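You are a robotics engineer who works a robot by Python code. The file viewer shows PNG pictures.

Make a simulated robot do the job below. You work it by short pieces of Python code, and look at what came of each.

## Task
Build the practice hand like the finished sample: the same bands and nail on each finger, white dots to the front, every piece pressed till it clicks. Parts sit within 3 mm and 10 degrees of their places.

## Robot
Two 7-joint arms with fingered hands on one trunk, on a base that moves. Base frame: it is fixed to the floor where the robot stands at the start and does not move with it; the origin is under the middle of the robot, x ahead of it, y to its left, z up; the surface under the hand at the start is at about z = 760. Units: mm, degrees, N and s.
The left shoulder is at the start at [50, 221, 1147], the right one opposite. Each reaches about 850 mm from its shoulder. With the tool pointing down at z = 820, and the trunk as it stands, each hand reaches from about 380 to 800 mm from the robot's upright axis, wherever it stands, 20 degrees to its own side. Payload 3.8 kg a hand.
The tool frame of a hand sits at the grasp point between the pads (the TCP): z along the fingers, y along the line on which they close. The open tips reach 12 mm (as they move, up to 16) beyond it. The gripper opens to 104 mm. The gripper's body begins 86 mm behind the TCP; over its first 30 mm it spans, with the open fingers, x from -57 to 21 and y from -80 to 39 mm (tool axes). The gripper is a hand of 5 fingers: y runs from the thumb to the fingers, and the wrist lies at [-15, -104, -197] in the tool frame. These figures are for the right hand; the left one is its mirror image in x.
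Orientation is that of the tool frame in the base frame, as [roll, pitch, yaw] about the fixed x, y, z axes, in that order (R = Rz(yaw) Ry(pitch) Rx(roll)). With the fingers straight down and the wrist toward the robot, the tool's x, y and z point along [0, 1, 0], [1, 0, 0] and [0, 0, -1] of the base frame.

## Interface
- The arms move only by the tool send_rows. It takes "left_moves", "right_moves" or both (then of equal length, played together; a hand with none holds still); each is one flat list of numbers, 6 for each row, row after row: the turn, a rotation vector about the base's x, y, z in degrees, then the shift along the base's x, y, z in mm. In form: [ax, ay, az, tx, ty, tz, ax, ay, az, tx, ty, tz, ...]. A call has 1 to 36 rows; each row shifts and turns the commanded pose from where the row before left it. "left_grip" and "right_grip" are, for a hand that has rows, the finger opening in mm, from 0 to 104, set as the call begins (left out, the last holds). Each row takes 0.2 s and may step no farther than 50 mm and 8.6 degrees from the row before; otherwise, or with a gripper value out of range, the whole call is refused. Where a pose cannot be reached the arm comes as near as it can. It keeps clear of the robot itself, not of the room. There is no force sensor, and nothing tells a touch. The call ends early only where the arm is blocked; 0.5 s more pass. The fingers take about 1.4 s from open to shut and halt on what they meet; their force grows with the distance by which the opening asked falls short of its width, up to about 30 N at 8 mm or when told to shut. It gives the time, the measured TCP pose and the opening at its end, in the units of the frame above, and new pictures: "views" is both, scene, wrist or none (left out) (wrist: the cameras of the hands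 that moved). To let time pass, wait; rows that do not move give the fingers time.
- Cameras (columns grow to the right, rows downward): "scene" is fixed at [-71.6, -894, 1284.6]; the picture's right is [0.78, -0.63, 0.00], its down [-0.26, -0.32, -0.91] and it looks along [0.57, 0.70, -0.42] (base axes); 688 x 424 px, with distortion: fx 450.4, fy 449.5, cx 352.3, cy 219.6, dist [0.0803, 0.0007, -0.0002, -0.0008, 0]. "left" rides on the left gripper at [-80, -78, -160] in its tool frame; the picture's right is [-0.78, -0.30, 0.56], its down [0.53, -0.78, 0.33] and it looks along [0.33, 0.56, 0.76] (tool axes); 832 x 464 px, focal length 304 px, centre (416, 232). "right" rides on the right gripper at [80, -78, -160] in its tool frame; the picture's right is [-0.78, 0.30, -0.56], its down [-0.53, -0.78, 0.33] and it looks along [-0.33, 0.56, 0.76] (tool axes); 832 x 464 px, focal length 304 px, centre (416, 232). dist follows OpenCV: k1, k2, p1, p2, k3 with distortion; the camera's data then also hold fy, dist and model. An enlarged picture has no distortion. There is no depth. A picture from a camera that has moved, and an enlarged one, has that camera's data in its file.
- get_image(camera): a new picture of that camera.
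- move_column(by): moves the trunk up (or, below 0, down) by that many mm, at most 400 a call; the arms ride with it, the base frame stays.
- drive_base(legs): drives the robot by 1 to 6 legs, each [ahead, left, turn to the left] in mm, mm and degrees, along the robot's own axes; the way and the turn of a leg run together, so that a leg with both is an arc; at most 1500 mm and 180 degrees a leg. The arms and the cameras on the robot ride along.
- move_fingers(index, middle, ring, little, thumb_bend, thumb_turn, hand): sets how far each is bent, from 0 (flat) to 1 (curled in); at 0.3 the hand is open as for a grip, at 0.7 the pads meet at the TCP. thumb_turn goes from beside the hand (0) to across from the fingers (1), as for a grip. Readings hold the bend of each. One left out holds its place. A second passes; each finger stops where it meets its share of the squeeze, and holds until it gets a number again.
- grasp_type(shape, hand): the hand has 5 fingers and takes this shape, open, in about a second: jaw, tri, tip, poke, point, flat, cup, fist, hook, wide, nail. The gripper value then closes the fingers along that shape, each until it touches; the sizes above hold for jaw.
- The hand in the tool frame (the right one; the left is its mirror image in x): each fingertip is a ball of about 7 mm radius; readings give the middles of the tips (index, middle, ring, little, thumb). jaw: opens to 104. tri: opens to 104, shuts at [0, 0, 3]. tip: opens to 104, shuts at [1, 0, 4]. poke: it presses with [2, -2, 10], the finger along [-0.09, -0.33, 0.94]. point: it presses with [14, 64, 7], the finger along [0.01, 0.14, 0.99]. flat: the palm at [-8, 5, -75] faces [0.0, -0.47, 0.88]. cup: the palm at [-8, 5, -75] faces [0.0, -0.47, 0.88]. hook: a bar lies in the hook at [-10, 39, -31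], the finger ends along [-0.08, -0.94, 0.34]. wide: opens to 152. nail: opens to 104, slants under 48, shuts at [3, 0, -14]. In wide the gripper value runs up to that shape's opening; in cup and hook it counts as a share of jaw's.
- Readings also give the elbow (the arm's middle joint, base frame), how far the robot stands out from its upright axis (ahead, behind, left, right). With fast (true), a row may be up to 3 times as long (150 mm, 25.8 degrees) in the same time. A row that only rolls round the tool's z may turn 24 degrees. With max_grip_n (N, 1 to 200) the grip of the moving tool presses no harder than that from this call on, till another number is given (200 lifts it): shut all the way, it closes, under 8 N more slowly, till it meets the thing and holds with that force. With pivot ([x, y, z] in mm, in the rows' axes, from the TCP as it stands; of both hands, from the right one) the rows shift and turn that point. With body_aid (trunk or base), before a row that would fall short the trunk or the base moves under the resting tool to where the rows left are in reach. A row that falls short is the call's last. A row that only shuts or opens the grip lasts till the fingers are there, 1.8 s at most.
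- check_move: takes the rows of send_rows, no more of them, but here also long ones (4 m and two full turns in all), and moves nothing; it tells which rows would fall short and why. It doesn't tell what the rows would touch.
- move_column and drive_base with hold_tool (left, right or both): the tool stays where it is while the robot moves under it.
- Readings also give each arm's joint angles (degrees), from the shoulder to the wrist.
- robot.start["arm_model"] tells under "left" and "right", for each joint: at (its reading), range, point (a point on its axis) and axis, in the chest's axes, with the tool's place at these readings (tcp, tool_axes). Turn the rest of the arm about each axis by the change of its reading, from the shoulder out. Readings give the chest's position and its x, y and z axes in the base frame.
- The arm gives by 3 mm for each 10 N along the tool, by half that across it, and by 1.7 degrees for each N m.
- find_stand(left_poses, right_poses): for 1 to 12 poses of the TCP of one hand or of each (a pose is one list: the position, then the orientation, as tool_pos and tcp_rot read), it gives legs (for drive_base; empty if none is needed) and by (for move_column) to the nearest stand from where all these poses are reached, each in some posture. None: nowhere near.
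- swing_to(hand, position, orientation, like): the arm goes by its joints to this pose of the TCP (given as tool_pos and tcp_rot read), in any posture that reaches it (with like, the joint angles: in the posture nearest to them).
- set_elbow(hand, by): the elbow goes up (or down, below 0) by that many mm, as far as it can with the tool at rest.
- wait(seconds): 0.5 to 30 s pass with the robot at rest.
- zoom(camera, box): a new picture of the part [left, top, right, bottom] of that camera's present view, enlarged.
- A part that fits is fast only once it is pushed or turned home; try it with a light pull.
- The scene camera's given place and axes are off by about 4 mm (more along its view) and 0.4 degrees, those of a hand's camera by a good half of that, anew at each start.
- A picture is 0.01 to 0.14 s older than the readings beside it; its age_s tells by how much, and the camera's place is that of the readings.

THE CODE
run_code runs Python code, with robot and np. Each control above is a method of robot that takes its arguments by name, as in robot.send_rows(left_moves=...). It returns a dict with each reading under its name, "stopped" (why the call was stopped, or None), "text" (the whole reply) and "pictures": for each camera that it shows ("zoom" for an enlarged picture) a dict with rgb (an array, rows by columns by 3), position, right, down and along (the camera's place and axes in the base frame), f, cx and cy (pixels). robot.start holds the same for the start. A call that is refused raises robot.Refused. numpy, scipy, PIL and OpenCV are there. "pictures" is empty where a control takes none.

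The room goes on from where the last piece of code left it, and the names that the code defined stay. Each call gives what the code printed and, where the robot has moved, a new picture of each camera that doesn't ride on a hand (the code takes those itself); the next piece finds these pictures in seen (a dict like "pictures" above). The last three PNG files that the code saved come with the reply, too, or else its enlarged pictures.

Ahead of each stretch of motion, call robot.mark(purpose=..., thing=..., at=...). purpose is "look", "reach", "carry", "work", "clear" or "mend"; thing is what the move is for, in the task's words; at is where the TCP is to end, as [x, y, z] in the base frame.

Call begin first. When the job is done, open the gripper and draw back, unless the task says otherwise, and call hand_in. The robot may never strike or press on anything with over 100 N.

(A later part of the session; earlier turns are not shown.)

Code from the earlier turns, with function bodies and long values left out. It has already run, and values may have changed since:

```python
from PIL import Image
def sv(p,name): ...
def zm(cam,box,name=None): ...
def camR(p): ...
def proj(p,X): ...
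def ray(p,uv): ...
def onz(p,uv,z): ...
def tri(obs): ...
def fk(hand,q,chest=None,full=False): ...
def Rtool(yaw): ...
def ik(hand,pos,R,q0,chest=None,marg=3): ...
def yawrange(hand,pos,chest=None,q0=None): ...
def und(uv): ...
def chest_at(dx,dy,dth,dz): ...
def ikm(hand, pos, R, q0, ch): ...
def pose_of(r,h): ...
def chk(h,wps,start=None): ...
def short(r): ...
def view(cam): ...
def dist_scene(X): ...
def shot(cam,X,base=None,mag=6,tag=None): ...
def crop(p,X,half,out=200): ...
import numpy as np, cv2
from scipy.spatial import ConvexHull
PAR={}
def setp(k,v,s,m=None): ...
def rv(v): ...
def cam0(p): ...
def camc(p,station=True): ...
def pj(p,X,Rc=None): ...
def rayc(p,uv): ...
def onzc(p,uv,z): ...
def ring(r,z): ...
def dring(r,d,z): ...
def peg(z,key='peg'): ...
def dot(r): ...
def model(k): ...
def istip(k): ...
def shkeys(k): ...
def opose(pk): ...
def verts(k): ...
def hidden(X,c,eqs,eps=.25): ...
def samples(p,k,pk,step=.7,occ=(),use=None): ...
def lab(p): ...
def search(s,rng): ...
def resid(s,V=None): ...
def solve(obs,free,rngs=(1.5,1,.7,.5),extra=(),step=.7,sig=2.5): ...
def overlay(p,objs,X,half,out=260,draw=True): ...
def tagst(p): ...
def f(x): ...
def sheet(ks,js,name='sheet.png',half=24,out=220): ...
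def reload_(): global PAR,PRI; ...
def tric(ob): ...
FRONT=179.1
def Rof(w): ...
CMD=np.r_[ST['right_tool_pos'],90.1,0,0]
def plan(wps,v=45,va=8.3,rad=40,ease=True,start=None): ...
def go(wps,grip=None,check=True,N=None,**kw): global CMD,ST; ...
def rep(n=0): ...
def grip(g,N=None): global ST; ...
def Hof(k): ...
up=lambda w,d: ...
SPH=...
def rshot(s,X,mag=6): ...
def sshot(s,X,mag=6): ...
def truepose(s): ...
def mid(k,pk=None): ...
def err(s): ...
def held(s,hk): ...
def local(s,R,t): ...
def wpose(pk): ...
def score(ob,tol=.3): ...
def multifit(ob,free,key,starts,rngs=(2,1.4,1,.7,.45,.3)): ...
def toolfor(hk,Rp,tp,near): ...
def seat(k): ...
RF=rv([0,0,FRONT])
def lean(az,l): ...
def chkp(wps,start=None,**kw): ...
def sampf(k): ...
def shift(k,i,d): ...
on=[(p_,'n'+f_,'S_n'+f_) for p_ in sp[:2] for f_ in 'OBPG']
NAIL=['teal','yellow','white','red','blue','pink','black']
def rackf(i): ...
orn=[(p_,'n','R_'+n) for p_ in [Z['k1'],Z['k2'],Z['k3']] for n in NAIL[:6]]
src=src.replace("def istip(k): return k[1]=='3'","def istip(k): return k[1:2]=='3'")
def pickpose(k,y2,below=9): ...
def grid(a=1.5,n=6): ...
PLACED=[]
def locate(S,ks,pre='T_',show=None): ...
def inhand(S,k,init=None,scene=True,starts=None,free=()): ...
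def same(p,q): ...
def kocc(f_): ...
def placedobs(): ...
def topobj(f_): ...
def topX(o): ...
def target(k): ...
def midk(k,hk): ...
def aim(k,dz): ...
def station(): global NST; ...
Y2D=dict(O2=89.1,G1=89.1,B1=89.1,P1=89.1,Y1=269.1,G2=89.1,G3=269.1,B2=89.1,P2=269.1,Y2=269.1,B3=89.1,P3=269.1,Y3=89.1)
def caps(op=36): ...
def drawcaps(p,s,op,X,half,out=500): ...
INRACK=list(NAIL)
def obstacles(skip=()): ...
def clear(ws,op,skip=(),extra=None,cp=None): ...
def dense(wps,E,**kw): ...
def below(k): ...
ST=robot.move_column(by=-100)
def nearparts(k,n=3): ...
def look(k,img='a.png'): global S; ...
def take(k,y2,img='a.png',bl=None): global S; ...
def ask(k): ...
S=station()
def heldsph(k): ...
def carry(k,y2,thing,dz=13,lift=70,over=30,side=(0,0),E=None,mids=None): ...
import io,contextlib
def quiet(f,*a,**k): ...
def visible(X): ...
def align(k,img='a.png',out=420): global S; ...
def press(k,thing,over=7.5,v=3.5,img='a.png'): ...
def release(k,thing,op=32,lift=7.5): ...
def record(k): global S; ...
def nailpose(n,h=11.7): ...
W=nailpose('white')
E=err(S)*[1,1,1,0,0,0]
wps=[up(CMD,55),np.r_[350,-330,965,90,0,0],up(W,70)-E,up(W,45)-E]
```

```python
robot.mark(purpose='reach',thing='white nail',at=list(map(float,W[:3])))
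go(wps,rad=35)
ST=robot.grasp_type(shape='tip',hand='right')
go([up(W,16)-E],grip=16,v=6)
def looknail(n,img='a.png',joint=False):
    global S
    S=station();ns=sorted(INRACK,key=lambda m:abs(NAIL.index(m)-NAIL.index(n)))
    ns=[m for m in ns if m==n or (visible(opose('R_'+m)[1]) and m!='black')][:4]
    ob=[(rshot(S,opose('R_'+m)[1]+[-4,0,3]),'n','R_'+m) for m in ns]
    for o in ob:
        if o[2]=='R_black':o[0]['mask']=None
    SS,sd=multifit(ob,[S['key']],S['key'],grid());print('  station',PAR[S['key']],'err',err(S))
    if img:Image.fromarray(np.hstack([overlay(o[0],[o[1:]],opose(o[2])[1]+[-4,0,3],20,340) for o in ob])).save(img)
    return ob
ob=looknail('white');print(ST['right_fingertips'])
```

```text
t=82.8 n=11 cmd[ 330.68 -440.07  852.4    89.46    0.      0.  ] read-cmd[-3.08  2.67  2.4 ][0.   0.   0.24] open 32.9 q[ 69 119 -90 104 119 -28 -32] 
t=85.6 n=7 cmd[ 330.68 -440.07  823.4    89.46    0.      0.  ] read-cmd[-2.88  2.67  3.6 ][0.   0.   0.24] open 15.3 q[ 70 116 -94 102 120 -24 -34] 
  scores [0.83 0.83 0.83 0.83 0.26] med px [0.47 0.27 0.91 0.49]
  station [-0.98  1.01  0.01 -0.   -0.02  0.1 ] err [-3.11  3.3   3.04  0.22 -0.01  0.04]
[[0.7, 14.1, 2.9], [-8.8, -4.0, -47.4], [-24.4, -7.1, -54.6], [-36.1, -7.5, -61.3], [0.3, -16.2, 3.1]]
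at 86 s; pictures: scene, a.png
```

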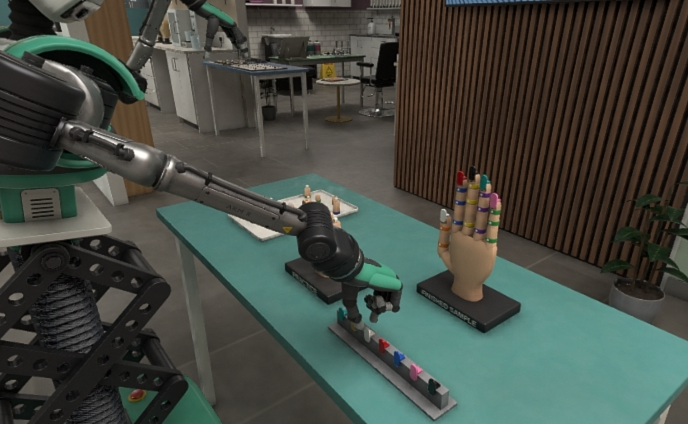

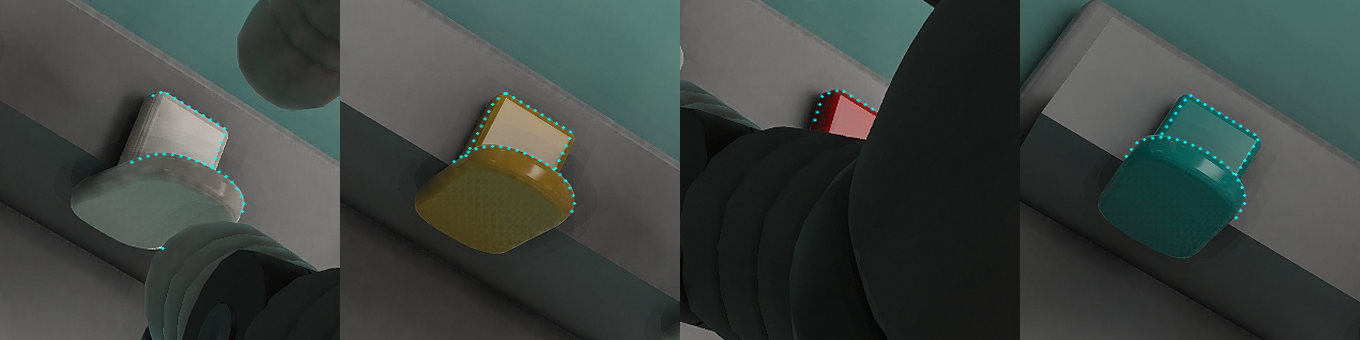

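```python
def nshot(s,X,mag=6):
    p=rshot(s,X,mag);p['mask']=None;a=s['tips'][4]
    ch=[(a+[0,-9,-18],9.5),(a+[0,-23,-47],12.5),(np.array([3,-40,-80.]),18)]
    p['fing']=s['fing']+[ConvexHull(np.vstack([u+r1*SPH,v+r2*SPH])@s['R'].T+s['p']).equations for (u,r1),(v,r2) in zip(ch[:-1],ch[1:])]
    return p
ob=[(nshot(S,opose('R_'+m)[1]+[-4,0,3]),'n','R_'+m) for m in ['white','yellow','teal']]
SS,sd=solve(ob+on+orn,['nail','rack',S['key']],rngs=(.8,.5,.4,.3),step=.4);print(PAR['nail'],PAR['rack'],sd,err(S))
orn+=ob;RST=[S['key']]
Image.fromarray(np.hstack([overlay(o[0],[o[1:]],opose(o[2])[1]+[-4,0,3],17,420) for o in ob])).save('a.png')
```

```text
[ 13.38 -10.81  16.39  10.05   3.28   9.48  -3.81   3.75   0.77] [ 337.73 -366.5   794.36  -91.01   36.01    0.37] {'nail': array([0.08, 0.08, 0.07, 0.06, 0.08, 0.07, 0.07, 0.09, 0.07]), 'rack': array([0.06, 0.05, 0.06, 0.03, 0.02, 0.2 ]), 'st31': array([0.11, 0.07, 0.22, 0.07, 0.08, 0.05])} [-3.16  3.3   3.13  0.21  0.01  0.05]
at 86 s; pictures: a.png
```

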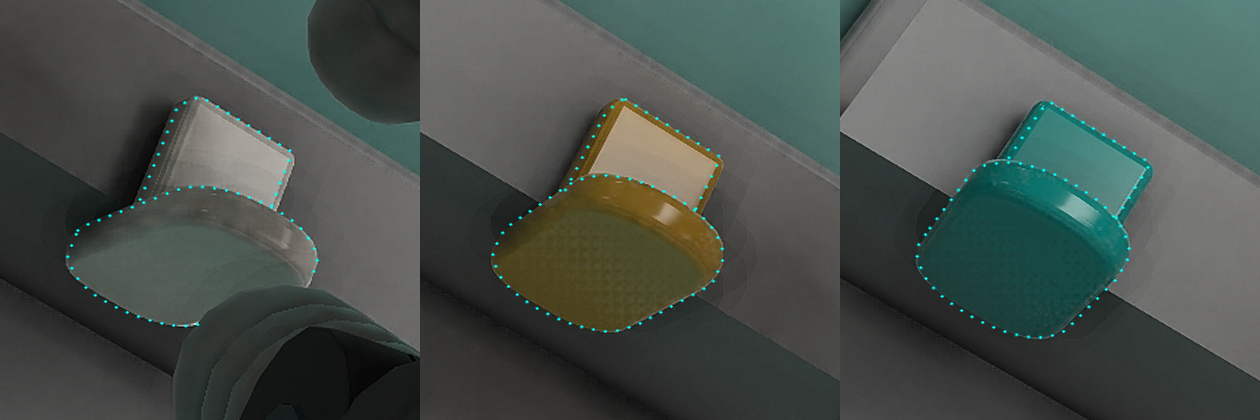

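```python
src=src.replace("tab=np.array([[x,y,z] for x in (xf-th,tb) for y in (-tw/2,tw/2) for z in (0,tt)])",
 "tab=np.array([[x+(i!=0)*.45*(x==tb),y-np.sign(y)*(i!=1)*.45,z+(i!=2)*.45*(1 if z==0 else -1)] for x in (xf-th,tb) for y in (-tw/2,tw/2) for z in (0,tt) for i in range(3)])");reload_()
setp('nail',[13.4,-10.8,16.4,10.05,3.3,10.9,-4.6,4,.8],[.3,.3,.3,.3,.3,.3,.3,.3,.2])
SS,sd=solve(on+orn,['nail','rack',S['key']],rngs=(.3,.3,.3),step=.4);print(PAR['nail'],PAR['rack'],err(S))
im=[overlay(ob[1][0],[ob[1][1:]],opose(ob[1][2])[1]+[-4,0,3],17,420)]
W=nailpose('white',12);E=err(S);E[4:]*=.5
go([up(W,8)-E,W-E],v=8)
grip(0,N=10)
S=station();k='nO'
ob=[(nshot(S,opose('R_'+m)[1]+[-4,0,3]),'n','R_'+m) for m in ['yellow','teal']];multifit(ob,[S['key']],S['key'],grid());print(err(S))
setp('H_nO',local(S,*opose('R_white')),[1.5,1.5,1,4,4,4]);print(PAR['H_nO']);hk=held(S,'H_nO');X=midk(k,hk)
oh=[(nshot(S,X),k,hk),(sshot(S,X),k,hk)]
SS,sd=multifit(oh,['H_nO'],'H_nO',grid(.8),rngs=(1,.7,.5,.3));print(PAR['H_nO'],sd,wpose(hk))
im+=[overlay(o[0],[o[1:]],X+[-4,0,0],20,420) for o in oh];Image.fromarray(np.hstack(im)).save('a.png')
```

```text
[ 13.36 -10.91  16.29  10.06   3.28  10.65  -3.98   4.     0.78] [ 337.66 -366.58  794.56  -90.99   35.98    0.61] [-3.17  3.17  3.02  0.19  0.01  0.05]
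t=86.7 n=4 cmd[ 331.18 -441.65  807.04   89.42   -0.01   -0.02] read-cmd[-1.48  1.75  2.86][0.01 0.02 0.28] open 15.5 q[ 71 114 -97 100 121 -23 -36] 
t=88.0 n=1 cmd[ 331.18 -441.65  807.04   89.42   -0.01   -0.02] read-cmd[-0.58  3.55  4.66][-0.1  -0.08 -0.22] open 0.2 q[ 70 114 -96 101 120 -22 -35] 
  tips [2.3, 3.7, 3.7] [-9.7, -4.2, -51.5] [0.9, -9.2, 3.0]
  scores [0.84 0.84 0.84 0.28 0.27] med px [0.7  0.83]
[-2.38  3.34  4.09 -0.22 -0.15 -0.04]
[ -0.07  -7.59 -16.58   0.07  -0.16  90.42]
  scores [0.75 0.75 0.74 0.74 0.45] med px [0.23 0.34]
[  0.18  -7.38 -16.05  -3.36   0.93  91.93] {'H_nO': array([0.11, 0.09, 0.16, 0.73, 1.05, 0.63])} [ 336.2  -438.27  795.09   -1.14   -3.41  181.13]
at 88 s; pictures: scene, a.png
```

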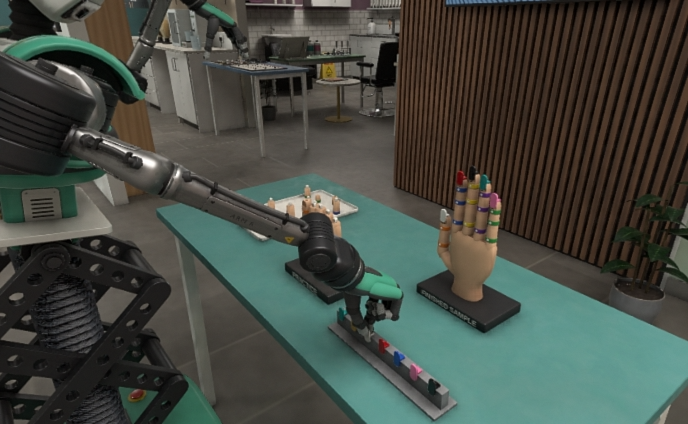

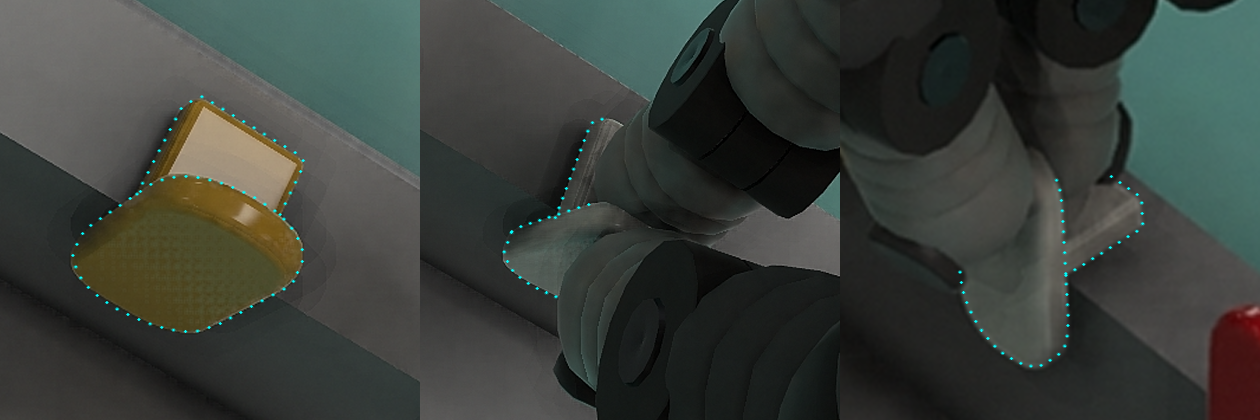

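```python
robot.mark(purpose='carry',thing='white nail',at=list(map(float,target('nO')+[-8.4,0,15.5])))
go([up(CMD,18)],v=7);print(ST['right_fingertips'])
S=station();hk=held(S,'H_nO');X=midk(k,hk)
ob=[(nshot(S,opose('R_'+m)[1]+[-4,0,3]),'n','R_'+m) for m in ['yellow','teal']];multifit(ob,[S['key']],S['key'],grid());print(err(S))
oh=[(nshot(S,X),k,hk),(sshot(S,X),k,hk)];setp('H_nO',PAR['H_nO'],[1.5,1.5,1,5,5,5])
SS,sd=multifit(oh,['H_nO'],'H_nO',grid(.8),rngs=(1.4,1,.7,.5,.3));print(PAR['H_nO'],sd,wpose(hk))
Image.fromarray(np.hstack([overlay(o[0],[o[1:]],X+[-4,0,-4],22,600) for o in oh])).save('a.png')
```

```text
t=89.3 n=5 cmd[ 331.18 -441.65  825.04   89.42   -0.01   -0.02] read-cmd[-3.08  1.95  3.16][-0.1  -0.08 -0.22] open 0.2 q[ 70 116 -94 102 120 -24 -33] 
[[2.0, 2.3, 4.2], [-9.2, -2.6, -57.7], [-25.1, -4.2, -65.8], [-37.3, -6.1, -70.0], [-0.7, -9.6, 3.3]]
  scores [0.83 0.83 0.83 0.29 0.27] med px [0.56 0.86]
[-4.18  3.34  2.85 -0.23 -0.11 -0.04]
  scores [0.53 0.51 0.28 0.27 0.15] med px [0.79 0.48]
[  1.19  -5.96 -16.93   1.6    1.53  96.07] {'H_nO': array([0.14, 0.14, 0.21, 0.88, 1.23, 1.01])} [ 332.99 -437.23  810.97   -1.62    1.56  185.25]
at 89 s; pictures: scene, a.png
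```

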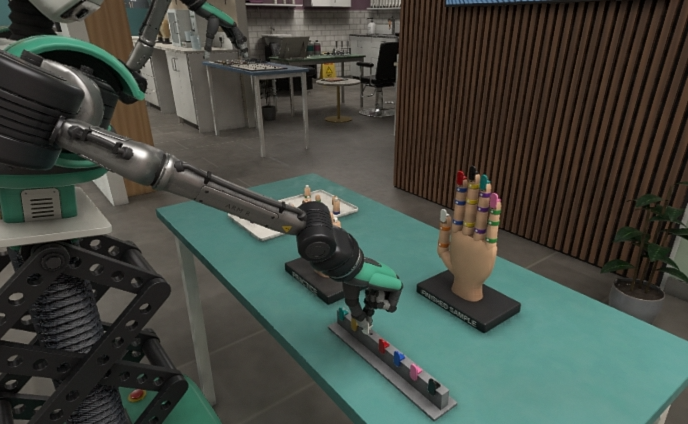

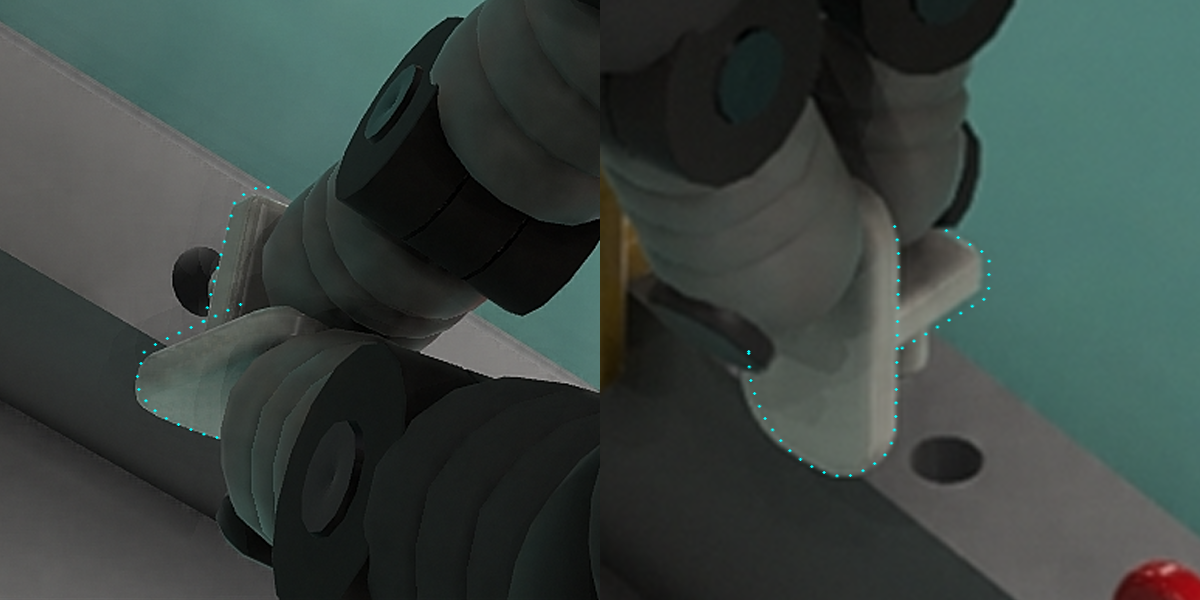

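```python
src=src.replace("return [('plate',pl),('tab',tab)],[]","rp,lp=PAR['pin'];return [('plate',pl),('tab',tab),('pin',np.vstack([ring(rp,0),ring(rp,-lp+.8),ring(rp-.7,-lp)]))],[]").replace("if k[0]=='n': return ['nail']","if k[0]=='n': return ['nail','pin']");reload_()
setp('pin',[2.3,7],[.3,1])
def nstarts():
    out=[]
    for y in (-10,0,10,20):
        for a,b in ((0,0),(6,0),(-6,0)):
            d=PAR['H_'+k].copy();Q=rv([d[3],d[4],0])@rv([0,0,d[5]]);c=d[:3]+Q@[8.4,0,12]
            Q2=rv([d[3]+a,d[4]+b,0])@rv([0,0,d[5]+y]);out.append(np.r_[c-Q2@[8.4,0,12]-d[:3],a,b,y])
    return out
setp('H_nO',PAR['H_nO'],[2,2,1.5,8,8,20])
SS,sd=multifit(oh,['H_nO'],'H_nO',nstarts(),rngs=(1.4,1,.7,.5,.3));print(PAR['H_nO'],sd,wpose(hk))
SS,sd=solve(oh,['H_nO','pin'],rngs=(.8,.5,.3),step=.4);print(PAR['H_nO'],PAR['pin'],sd)
Image.fromarray(np.hstack([overlay(o[0],[o[1:]],X+[-4,0,-4],22,600) for o in oh])).save('a.png')
```

```text
scores [0.7  0.7  0.7  0.7  0.7  0.65 0.55 0.54 0.41 0.41 0.4  0.39] med px [0.65 0.43]
[  1.4   -5.54 -16.65   0.19  -0.22  98.86] {'H_nO': array([0.11, 0.08, 0.16, 0.65, 0.87, 0.63])} [ 332.57 -437.02  811.25    0.11    0.12  188.05]
[  1.43  -5.51 -16.56   0.26   0.04  99.02] [2.39 7.25] {'H_nO': array([0.09, 0.07, 0.15, 0.58, 0.77, 0.55]), 'pin': array([0.17, 0.44])}
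at 89 s; pictures: a.png
```

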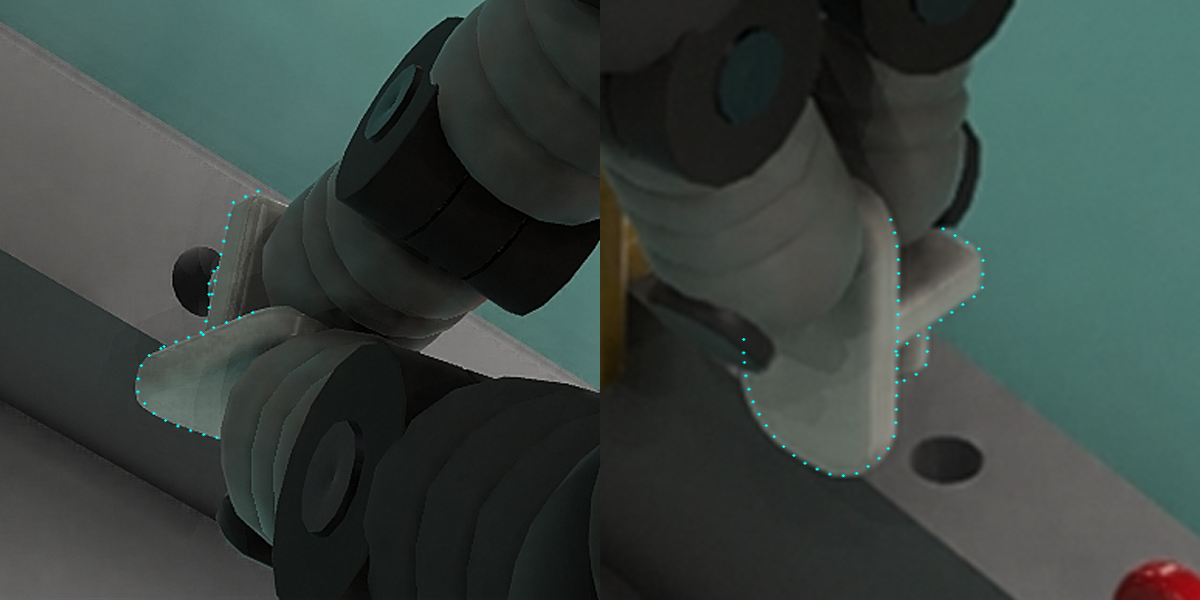

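```python
PAR['pin'][:]=[2.3,6.8]
pa=oh[0][0];H0=PAR['H_nO'].copy();S=station();hk=held(S,'H_nO');pb=nshot(S,midk(k,hk))
setp('H_nO',H0,[1,1,.5,3,3,10]);SS,sd=solve([(pb,k,hk)],['H_nO'],rngs=(1,.7,.5,.3),step=.4);print(PAR['H_nO']-H0)
d=np.abs(same(pa,pb).astype(int)-pb['rgb']).sum(2).clip(0,60)*4
Image.fromarray(d.astype(np.uint8)).resize((416,232)).save('a.png')
```

```text
[ 0.05  0.   -0.02 -0.12 -0.68  0.24]
at 89 s; pictures: a.png
```

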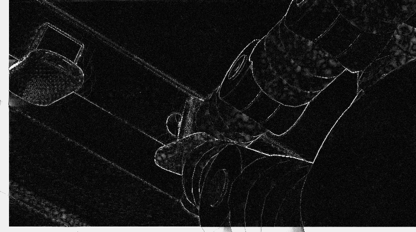

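```python
def nstarts(k):
    out=[]
    for y in (-8,0,8):
        for a,b in ((0,0),(5,0),(-5,0),(0,6),(0,-6)):
            d=PAR['H_'+k].copy();Q=rv([d[3],d[4],0])@rv([0,0,d[5]]);c=d[:3]+Q@[8.4,0,12]
            Q2=rv([d[3]+a,d[4]+b,0])@rv([0,0,d[5]+y]);out.append(np.r_[c-Q2@[8.4,0,12]-d[:3],a,b,y])
    return out+grid(1)[1:]
def align(k,img='a.png',out=420):
    global S
    S=station();nl=k[0]=='n';f_=k[1] if nl else k[0];hk=held(S,'H_'+k);sh_=nshot if nl else rshot
    setp('H_'+k,PAR['H_'+k],[2,2,1.5,6,6,12] if nl else [2,2,1.5,4,4,5]);allo=placedobs();to=topobj(f_)
    cand=[o for o in allo if visible(topX(o))];cand.sort(key=lambda o:np.linalg.norm(topX(o)-target(k)))
    occ=lambda o:[a for a in allo if a!=o and np.linalg.norm(topX(a)-topX(o))<75]+[(k,hk)]
    ob=[(sh_(S,topX(o)),*o,dict(occ=occ(o))) for o in cand[:4]]
    X=midk(k,hk);nb=[a for a in allo if np.linalg.norm(topX(a)-X)<75]
    oh=[(sh_(S,X,5.5),k,hk,dict(occ=nb)),(sshot(S,X),k,hk,dict(occ=nb))]
    quiet(multifit,ob,[S['key']],S['key'],grid())
    if nl: st=nstarts(k)
    else:
        h=np.radians(1)*(Hof(k)-below(k))
        st=grid(1.2)+[np.array([-b*h,a*h,0,a,b,0.]) for a,b in ((4,0),(-4,0),(0,4),(0,-4))]+[np.array([0,0,z,0,0,0.]) for z in (-1.5,2,4)]
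    quiet(multifit,oh,['H_'+k],'H_'+k,st,**(dict(rngs=(1.4,1,.7,.5,.3)) if nl else {}))
    fr=[S['key'],'H_'+k]
    if to[0][0]!='k': setp(to[1],PAR[to[1]],[.12,.12,.12,.6,.6,1]);fr.append(to[1])
    SS,sd=solve(ob+oh+[(oh[1][0],*to,dict(occ=occ(to)))],fr,rngs=(.7,.5,.35,.3),step=.5)
    w=wpose(hk);d=w[:3]-target(k)
    print(f"  {k} off {d} tilt {w[3:5]} yaw {w[5]-FRONT:.1f}±{sd['H_'+k][5]:.1f} H {PAR['H_'+k]} err {err(S)} top {PAR[to[1]][3:]} sc {score(ob):.2f} {score(oh[:1]):.2f} {score(oh[1:]):.2f}")
    if img: Image.fromarray(np.hstack([overlay(o[0],[o[1:],(*to,dict(occ=[(k,hk)]))],(X+target(k))/2+[-3*nl,0,3-4*nl],24 if nl else 32,out) for o in oh])).save(img)
    S['obs']=ob+oh;return np.r_[d,w[3:5],w[5]-FRONT]
carry('nO',80,'white nail',dz=16,lift=60,over=25,E=np.array([-3.2,3.2,3.8,0,0,0]),mids=[np.r_[355,-270,975,84,0,0]])
d=align('nO',out=520)
```

```text
clear (-6.5, 'white', 0, [0.0, -3.0, 21.0]) (11.6, 'kB', 0, [-9.0, 23.0, 4.0])
Traceback (most recent call last):
  File "code69", line 31, in <module>
    carry('nO',80,'white nail',dz=16,lift=60,over=25,E=np.array([-3.2,3.2,3.8,0,0,0]),mids=[np.r_[355,-270,975,84,0,0]])
    ~~~~~^^^^^^^^^^^^^^^^^^^^^^^^^^^^^^^^^^^^^^^^^^^^^^^^^^^^^^^^^^^^^^^^^^^^^^^^^^^^^^^^^^^^^^^^^^^^^^^^^^^^^^^^^^^^^^^
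  File "code59", line 13, in carry
    if c[0]<2 or c2[0]<1: raise Exception('tight')
                          ^^^^^^^^^^^^^^^^^^^^^^^^
Exception: tight
at 89 s; pictures: none, as the robot has not moved
```

```python
INRACK.remove('white')
carry('nO',80,'white nail',dz=16,lift=60,over=25,E=np.array([-3.2,3.2,3.8,0,0,0]),mids=[np.r_[355,-270,975,84,0,0]])
d=align('nO',out=520);print(ST['right_fingertips'])
```

```text
clear (5.0, 'O2', 33, [0.0, -3.0, 21.0]) (11.6, 'kB', 0, [-9.0, 23.0, 4.0])
t=92.0 n=11 cmd[ 409.59 -142.61  952.27   79.84   -0.65   -0.02] read-cmd[-2.49  1.91  3.23][ 0.1   0.32 -0.25] open 0.2 q[ 29  99 -21 142  61 -67  68] 
  nO off [-0.29 -0.58 15.79] tilt [-0.9   1.21] yaw -2.2±0.7 H [  1.55  -5.18 -15.81   0.85   0.47  97.31] err [-3.1   2.45  2.85 -0.23  0.06  0.31] top [  1.04  -0.16 179.8 ] sc 0.81 0.75 0.67
[[2.0, 2.3, 4.2], [-9.2, -2.6, -57.7], [-25.1, -4.2, -65.8], [-37.3, -6.1, -70.0], [-0.7, -9.6, 3.3]]
at 92 s; pictures: scene, a.png
```

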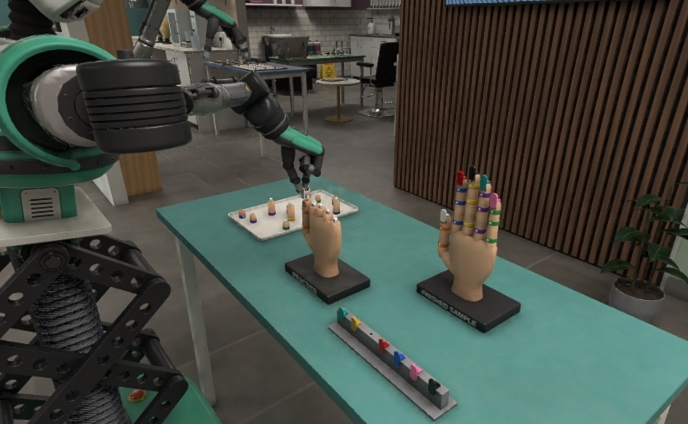

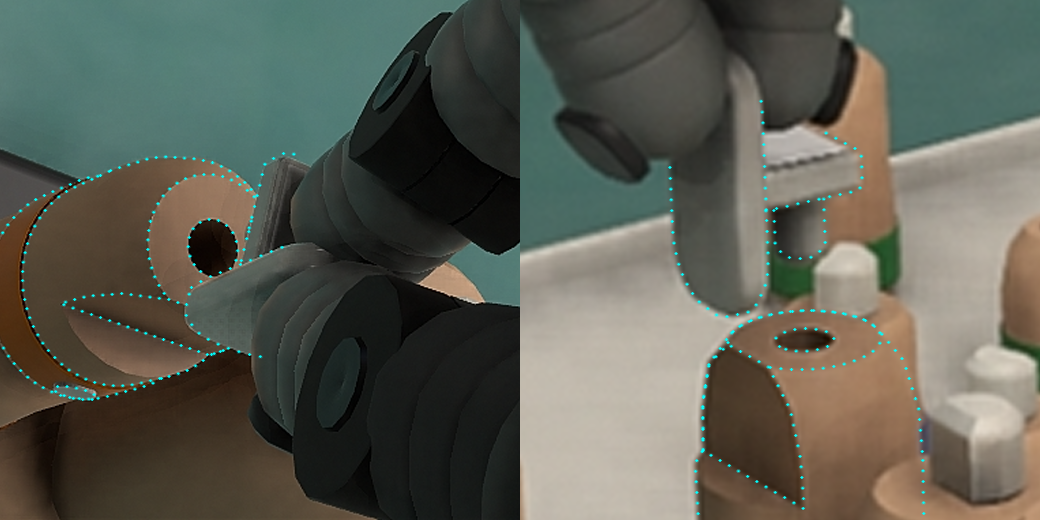

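```python
w=aim('nO',8.3);w[0]-=.25;w1=w.copy();w1[2]+=4
go([w1,w],v=5,rad=2)
d=align('nO',out=520)
```

```text
t=93.2 n=4 cmd[ 409.32 -142.48  944.66   82.02    0.29   -1.22] read-cmd[-2.82  2.38  3.14][-0.03  0.17 -0.12] open 0.2 q[ 29 103 -25 143  59 -60  69] 
  nO off [-0.18  0.28  7.82] tilt [-0.77 -0.02] yaw 0.2±0.7 H [  1.44  -5.21 -16.11   0.92   1.17  97.41] err [-3.17  2.83  2.7  -0.16 -0.03  0.12] top [  1.09  -0.22 179.76] sc 0.75 0.83 0.77
at 93 s; pictures: scene, a.png
```

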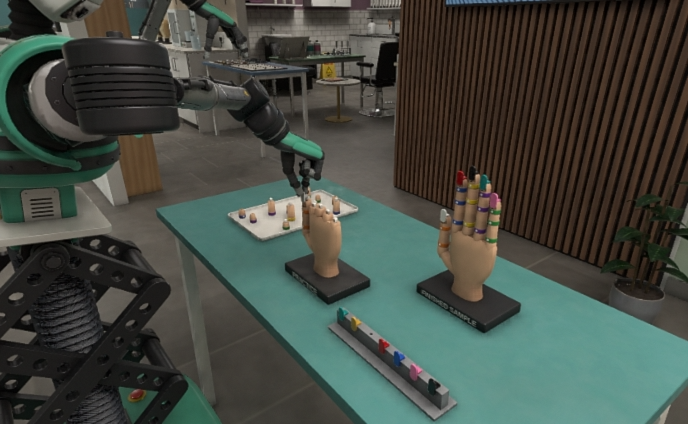

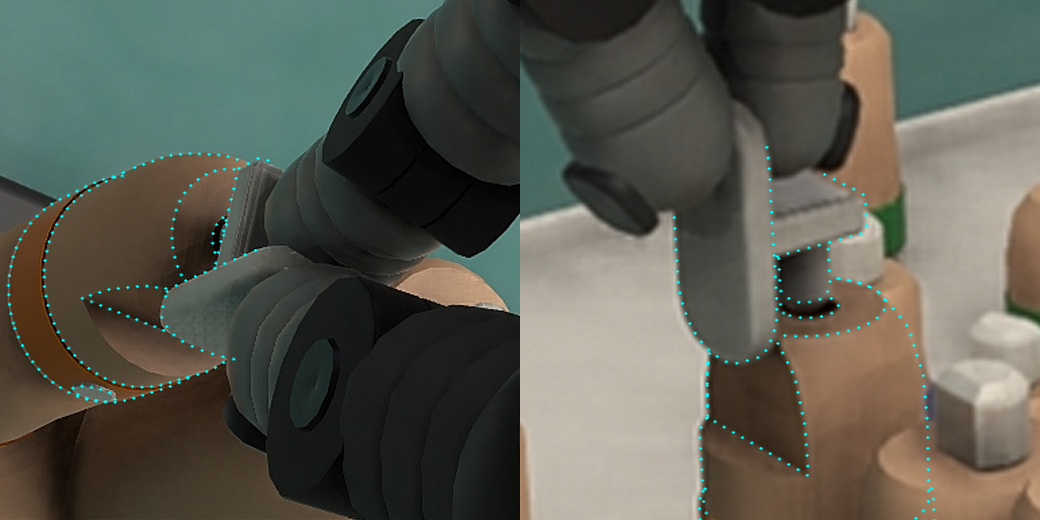

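```python
d=press('nO','white nail',over=3,v=3)
```

```text
t=94.6 n=6 cmd[ 409.51 -142.96  933.83   81.84    1.05   -1.2 ] read-cmd[-3.81  2.16  5.27][-0.11  0.06  0.25] open 0.2 q[ 29 103 -27 142  58 -58  70] 
  tips [[2.0, 2.3, 4.2], [-9.2, -2.6, -57.7], [-0.7, -9.6, 3.3]]
  nO off [ 0.07 -0.01 -0.01] tilt [ 0.92 -0.03] yaw -0.5±0.7 H [  1.57  -5.25 -15.58   1.1    0.21  96.64] err [-3.38  3.06  5.15  0.15 -0.09  0.04] top [  0.52  -0.52 179.56] sc 0.80 0.85 0.77
at 95 s; pictures: scene, a.png
```

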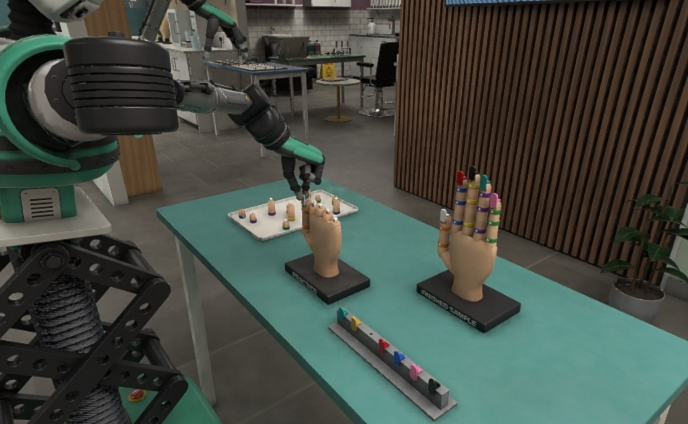

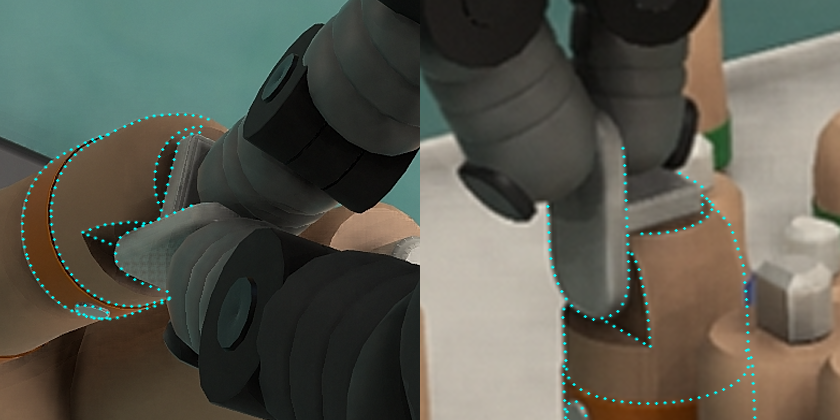

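```python
go([up(CMD,4.3)],v=5,check=False);d=align('nO',out=360)
```

```text
t=95.4 n=3 cmd[ 409.51 -142.96  938.13   81.84    1.05   -1.2 ] read-cmd[-3.21  2.76  2.07][-0.16  0.37  0.16] open 0.2 q[ 29 103 -26 143  58 -58  69] 
  nO off [ 0.07 -0.01 -0.01] tilt [0.75 0.53] yaw -0.7±0.7 H [  1.56  -5.42 -16.21   1.35   0.44  96.48] err [-3.54  3.41  1.53  0.1  -0.06  0.34] top [  0.08  -0.61 179.38] sc 0.79 0.81 0.85
at 95 s; pictures: scene, a.png
```

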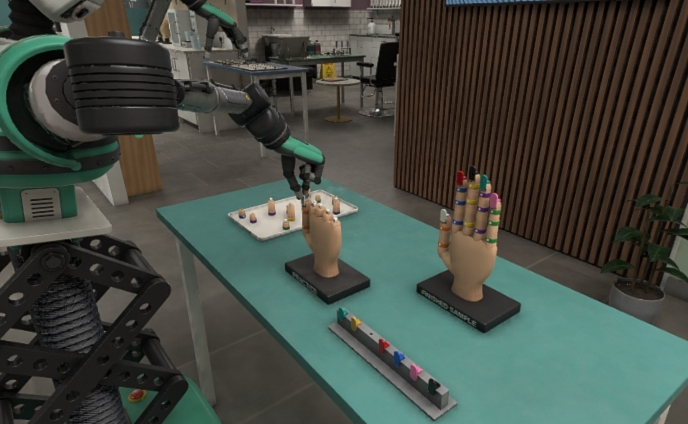

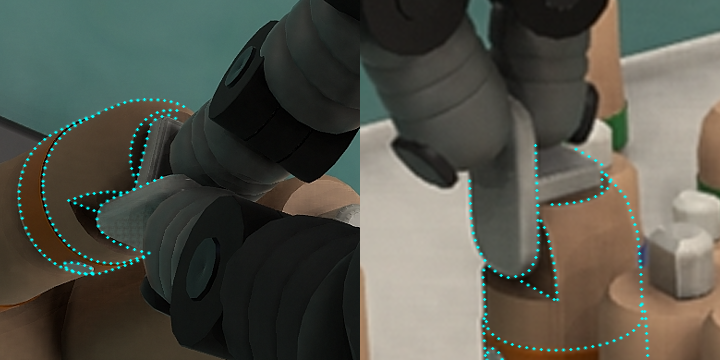

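```python
def placedobs(): return [('k'+f_,'T_k'+f_) for f_ in 'OBYPG' if f_+'1' not in PLACED]+[(j,'P_'+j) for j in PLACED]
def topX(o): return opose(o[1])[1]+[0,0,4 if o[0][0] in 'kn' else Hof(o[0])-2]
robot.mark(purpose='clear',thing='white nail',at=list(map(float,CMD[:3]+[0,20,30])))
grip(16);oh=record('nO')
THING={'1':'long %s piece','2':'middle %s piece','3':'%s fingertip'};COL=dict(O='orange',B='blue',Y='yellow',P='purple',G='green')
thing=lambda k:THING[k[1]]%COL[k[0]]
ETRAY=np.array([-3.3,2.3,4.2,0,0,0])
k='G1';W=pickpose(k,Y2D[k],below(k))
robot.mark(purpose='reach',thing=thing(k),at=list(map(float,W[:3])))
wps=[up(CMD,24),CMD+[30,80,22,10,0,0],up(W,85)-ETRAY,up(W,50)-ETRAY]
print(clear(dense(wps,ETRAY,rad=30),16,skip=['nO','O2','O1']))
go(wps,rad=30)
ST=robot.grasp_type(shape='tri',hand='right')
go([up(W,14)-ETRAY],grip=32,v=8)
ob=look(k)
```

```text
t=96.9 n=1 cmd[ 409.51 -142.96  938.13   81.84    1.05   -1.2 ] read-cmd[-2.81  3.26  2.87][0.02 0.24 0.15] open 16.0 q[ 29 103 -26 143  58 -58  69] 
  tips [1.1, 15.0, 3.5] [-9.3, -4.5, -48.9] [-0.1, -15.7, 2.4]
  placed nO: off [ 0.21 -0.09 -0.11] tilt [0.63 0.26] yaw -0.6 err [-3.88  3.6   2.74  0.17  0.02  0.22] sc 0.80 0.80 0.78
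(10.8, 'kBpeg', 0, [-9.0, 15.0, 4.0])
t=100.0 n=13 cmd[642.74 208.51 837.42 153.25   0.     0.  ] read-cmd[-5.24  1.19  3.88][ 0.22 -0.    0.15] open 15.6 q[ 71   2 -52  47  65 -63 -33] 
t=102.9 n=7 cmd[642.74 208.51 801.42 153.25   0.     0.  ] read-cmd[-3.14  1.29  3.38][ 0.4   0.13 -0.05] open 31.4 q[ 69   0 -52  41  65 -59 -38] 
  scores [0.85 0.85 0.53 0.24 0.21] med px [0.43 0.66 0.33 0.44]
  station [-1.48 -0.31  0.07  0.04  0.13  0.11] err [-4.91  1.02  2.88 -0.06  0.19  0.1 ]
at 103 s; pictures: scene, a.png
```

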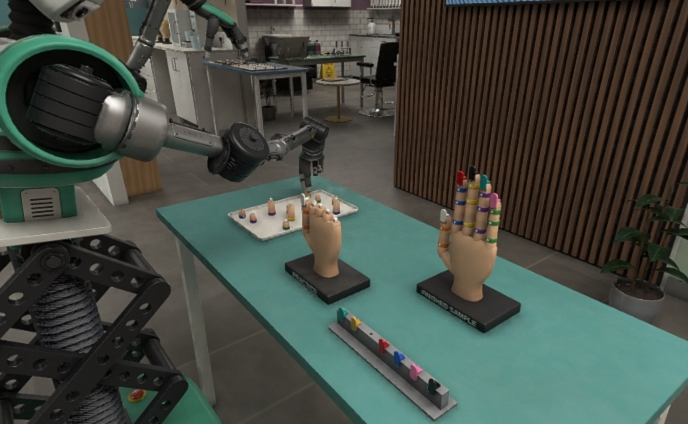

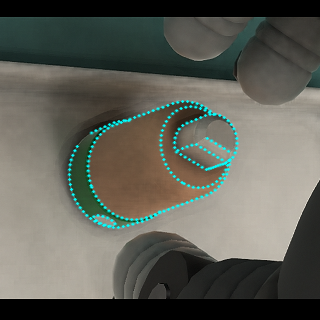

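```python
EPL={89.1:np.array([-3.2,3.0,3.4,0,0,0]),269.1:np.array([-2.9,2.3,4.2,0,0,0])}
def carry(k,y2,thing,dz=13,lift=70,E=None,mids=None):
    Wt=toolfor('H_'+k,RF,target(k)+[0,0,dz],y2);E=EPL[y2] if E is None else E;to=topobj(k[1] if k[0]=='n' else k[0])[0]
    robot.mark(purpose='carry',thing=thing,at=list(map(float,up(Wt,-dz)[:3])))
    c2=clear([up(Wt,-dz-2)],32 if k[0]!='n' else 16,skip=[to]+[j for j in PLACED if j[0]==to[0]]);c3=clear([Wt,up(Wt,-dz-2)],10,skip=[to]+[j for j in PLACED if j[0]==to[0]])
    for over in (20,30,40,55,70,90):
        wps=[up(CMD,lift)]+(mids or [])+[up(Wt,over)-E,Wt-E];D=dense(wps,E,rad=35,va=8)
        far=D[np.linalg.norm(D[:,:2]-Wt[:2],axis=1)>6]
        c=clear(far[np.linalg.norm(far[:,:2]-D[0,:2],axis=1)>6],12,extra=heldsph(k))
        if c[0]>9: break
    print('  clear',over,c,c2,c3)
    if c[0]<5 or min(c2[0],c3[0])<0: raise Exception('tight')
    go(wps,rad=35,va=8)
take(k,Y2D[k],img='b.png')
carry(k,Y2D[k],thing(k))
d=align(k)
```

```text
t=103.8 n=3 cmd[644.36 209.79 788.74 153.31  -0.09  -0.05] read-cmd[-0.46  1.11  3.76][-0.09 -0.31 -0.11] open 31.6 q[ 71  -2 -55  37  69 -56 -40] 
t=105.3 n=1 cmd[644.36 209.79 788.74 153.31  -0.09  -0.05] read-cmd[-0.66  0.91  3.36][ 0.   -0.13 -0.11] open 13.6 q[ 71  -2 -55  37  69 -56 -40] 
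  tips [8.4, 12.4, 3.7] [-9.6, 11.4, 3.4] [0.3, -13.7, 1.2]
  scores [0.85 0.85 0.85 0.24 0.2 ] med px [0.62 0.26]
  station [-1.11 -0.96 -0.23  0.02  0.05  0.05] err [-2.93  1.26  2.95 -0.16 -0.05 -0.33]
  scores [0.83 0.83 0.82 0.82 0.48 0.45 0.45 0.44 0.38 0.38 0.35 0.27 0.22] med px [0.17]
  H [  1.28  -0.63 -27.17   2.63   0.5   92.08] sd [0.17 0.17 0.44 0.17 0.19 0.79] world [640.76 212.12 764.51  -2.71   0.35 245.22]
  clear 30 (14.4, 'kYpeg', 33, [1.0, -6.0, 24.0]) (13.6, 'kP', 0, [9.0, 23.0, 4.0]) (8.0, 'kP', 1, [9.0, 12.0, 4.0])
t=109.0 n=16 cmd[ 411.12 -247.79  947.14   87.02    0.37   -2.65] read-cmd[-0.22  1.39  0.96][0.2  0.12 0.17] open 11.3 q[ 43 118 -48 132  76 -34  41] 
  G1 off [ 0.94 -1.12  9.7 ] tilt [ 1.16 -0.18] yaw -1.4±1.0 H [  1.31  -0.29 -28.12   2.27  -0.45  90.51] err [-1.84  1.72  1.06  0.13  0.22  0.22] top [  0.     0.   179.01] sc 0.71 0.82 0.82
at 109 s; pictures: scene, b.png, a.png
```

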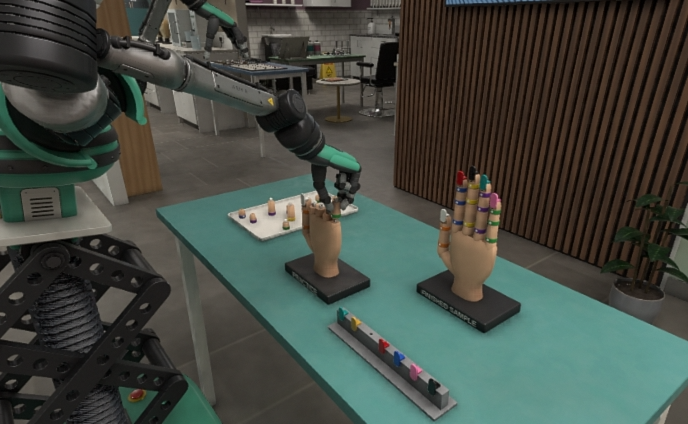

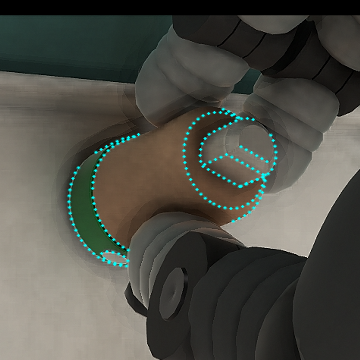

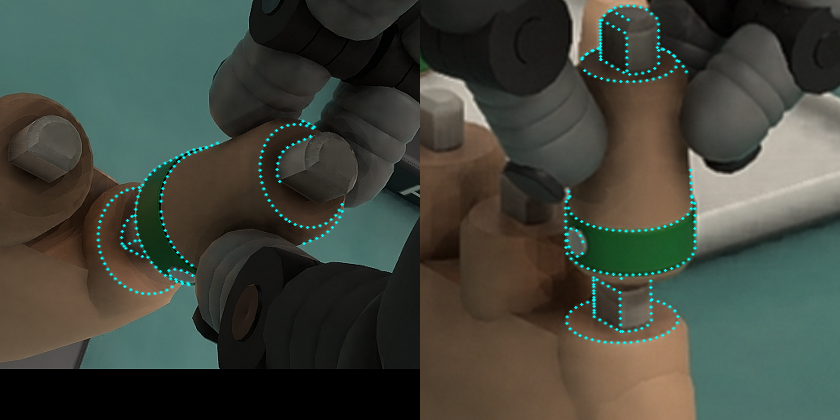

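```python
def engage(k,dz=4.6):
    w=aim(k,dz);w1=w.copy();w1[2]=aim(k,min(9.3,wpose(held(S,'H_'+k))[2]-target(k)[2]))[2]
    robot.mark(purpose='work',thing=thing(k),at=list(map(float,(aim(k,0)+err(S))[:3])))
    go([w1,w],v=3,rad=.5)
EZ=err(S)[2];engage(k);d=align(k)
```

```text
t=110.3 n=4 cmd[ 410.3  -246.14  942.07   88.46   -0.73   -2.48] read-cmd[-0.9   2.04  3.73][-0.03  0.1   0.06] open 11.7 q[ 42 118 -48 132  74 -34  41] 
  G1 off [-0.12  0.14  6.94] tilt [-4.04 -2.48] yaw 0.1±1.0 H [  0.04  -1.37 -27.9   -0.22   3.21  90.76] err [-3.05  3.31  3.12  0.09 -0.1   0.13] top [  0.     0.   179.01] sc 0.74 0.81 0.77
at 110 s; pictures: scene, a.png
```

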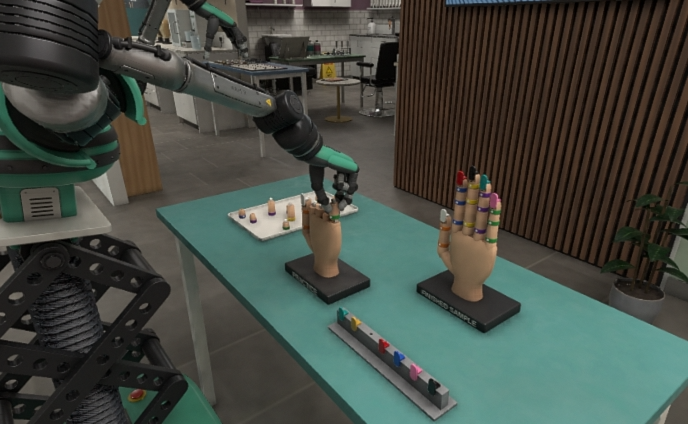

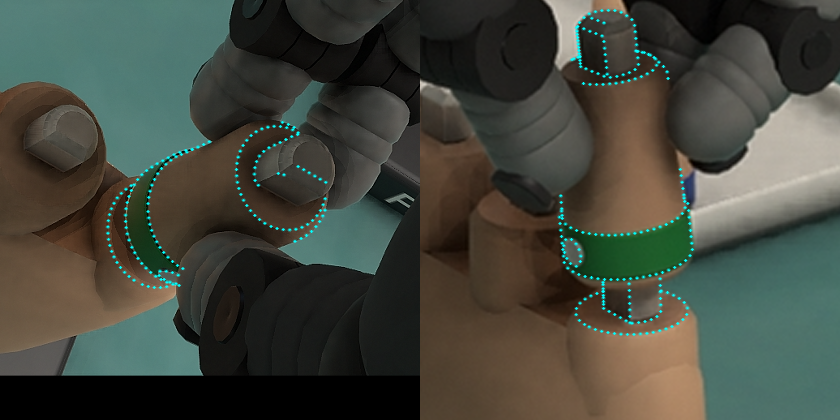

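```python
def gripoff(k):
    hk=held(S,'H_'+k);R,t=opose(hk);h=-PAR['H_'+k][2]-3;return (t+R@[0,0,h]-target(k))[:2],t[2]-target(k)[2]
g,z=gripoff(k);print(g,z)
go([CMD+np.r_[-g,-.5,0,0,0],CMD+np.r_[-g,4.6-z,0,0,0]],v=2.5,rad=.3);d=align(k);print(gripoff(k))
```

```text
[-1.19  1.9 ] 6.938490449789697
t=111.6 n=4 cmd[ 411.49 -248.04  939.73   88.46   -0.73   -2.48] read-cmd[-2.09  3.04  3.97][-0.03  0.2   0.05] open 11.2 q[ 42 118 -48 132  74 -34  41] 
  G1 off [-0.13  0.15  6.16] tilt [0.43 0.36] yaw -0.9±0.9 H [  1.48  -0.07 -27.54   2.7   -1.19  89.72] err [-2.97  3.73  4.4   0.04 -0.1   0.18] top [  0.     0.   179.01] sc 0.76 0.83 0.79
(array([ 0.02, -0.04]), np.float64(6.164852772992958))
at 112 s; pictures: scene, a.png
```

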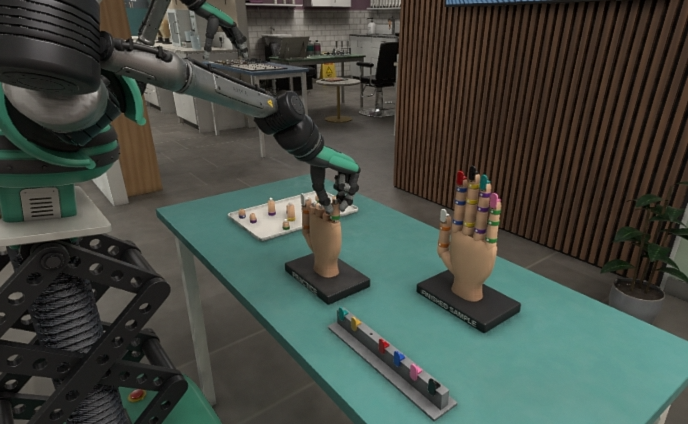

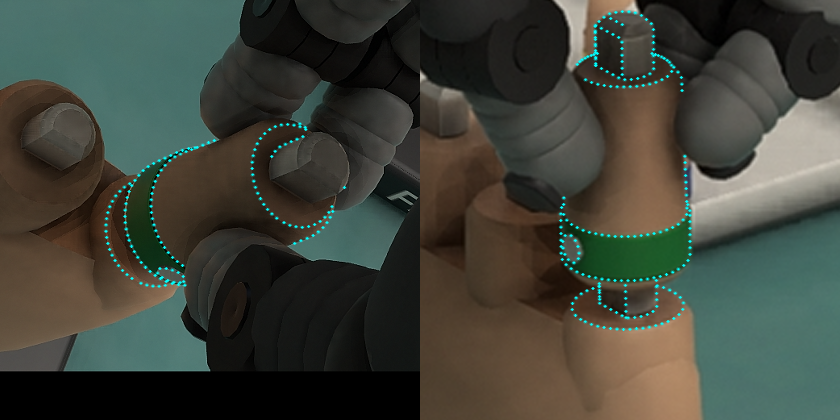

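```python
go([up(CMD,-12)],v=3.5);print(np.array(ST['right_fingertips'])[[0,1,4]].tolist());d=align(k)
```

```text
t=113.3 n=6 cmd[ 411.49 -248.04  927.73   88.46   -0.73   -2.48] read-cmd[ 0.11  2.24 10.47][-0.24 -0.3   0.06] open 13.5 q[ 42 117 -48 132  72 -33  42] 
[[8.9, 12.0, 3.7], [-7.5, 10.9, 2.0], [0.2, -12.0, 2.2]]
  G1 off [-0.18  0.17  3.25] tilt [1.67 4.4 ] yaw -0.1±1.0 H [  2.12   1.33 -24.28   7.15  -2.39  90.47] err [-1.65  3.06 10.3   0.06 -0.17 -0.21] top [  0.     0.   179.01] sc 0.77 0.83 0.73
at 113 s; pictures: scene, a.png
```

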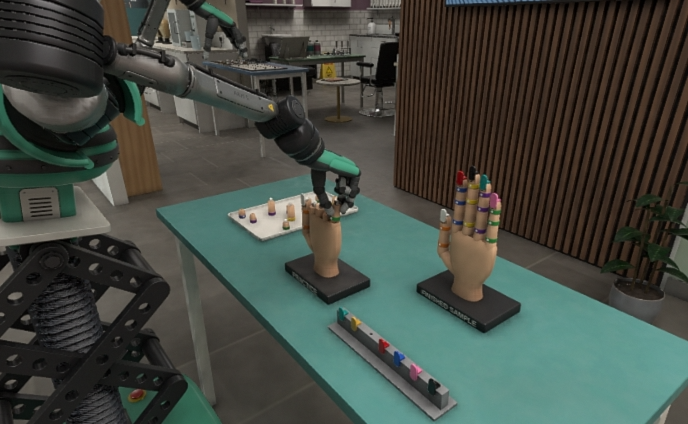

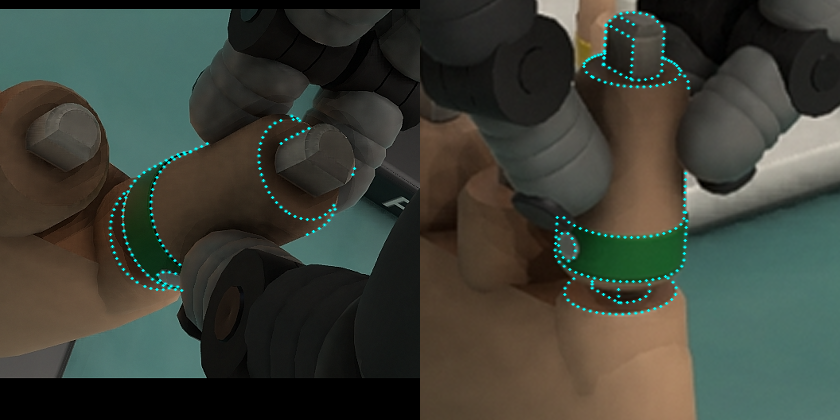

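```python
g,z=gripoff(k);print(g,z)
go([CMD+np.r_[-g*1.2,0,0,0,0],CMD+np.r_[-g*1.3,-1.5,0,0,0]],v=1.5,rad=.2);print(np.array(ST['right_fingertips'])[[0,1,4]].tolist());d=align(k)
```

```text
[ 1.46 -0.45] 3.2509686347824527
t=114.2 n=4 cmd[ 409.6  -247.45  926.23   88.46   -0.73   -2.48] read-cmd[-0.2   3.05  8.07][-0.25 -0.4   0.06] open 12.5 q[ 42 117 -49 132  71 -33  43] 
[[8.9, 12.0, 3.7], [-7.5, 10.9, 2.0], [0.4, -13.4, 3.6]]
  G1 off [-0.23  0.23 -0.09] tilt [0.94 1.2 ] yaw -0.9±1.0 H [  2.05   0.15 -24.68   4.02  -1.72  89.63] err [-1.05  2.63  8.8   0.11 -0.14 -0.31] top [  0.     0.   179.01] sc 0.78 0.85 0.82
at 114 s; pictures: scene, a.png
```

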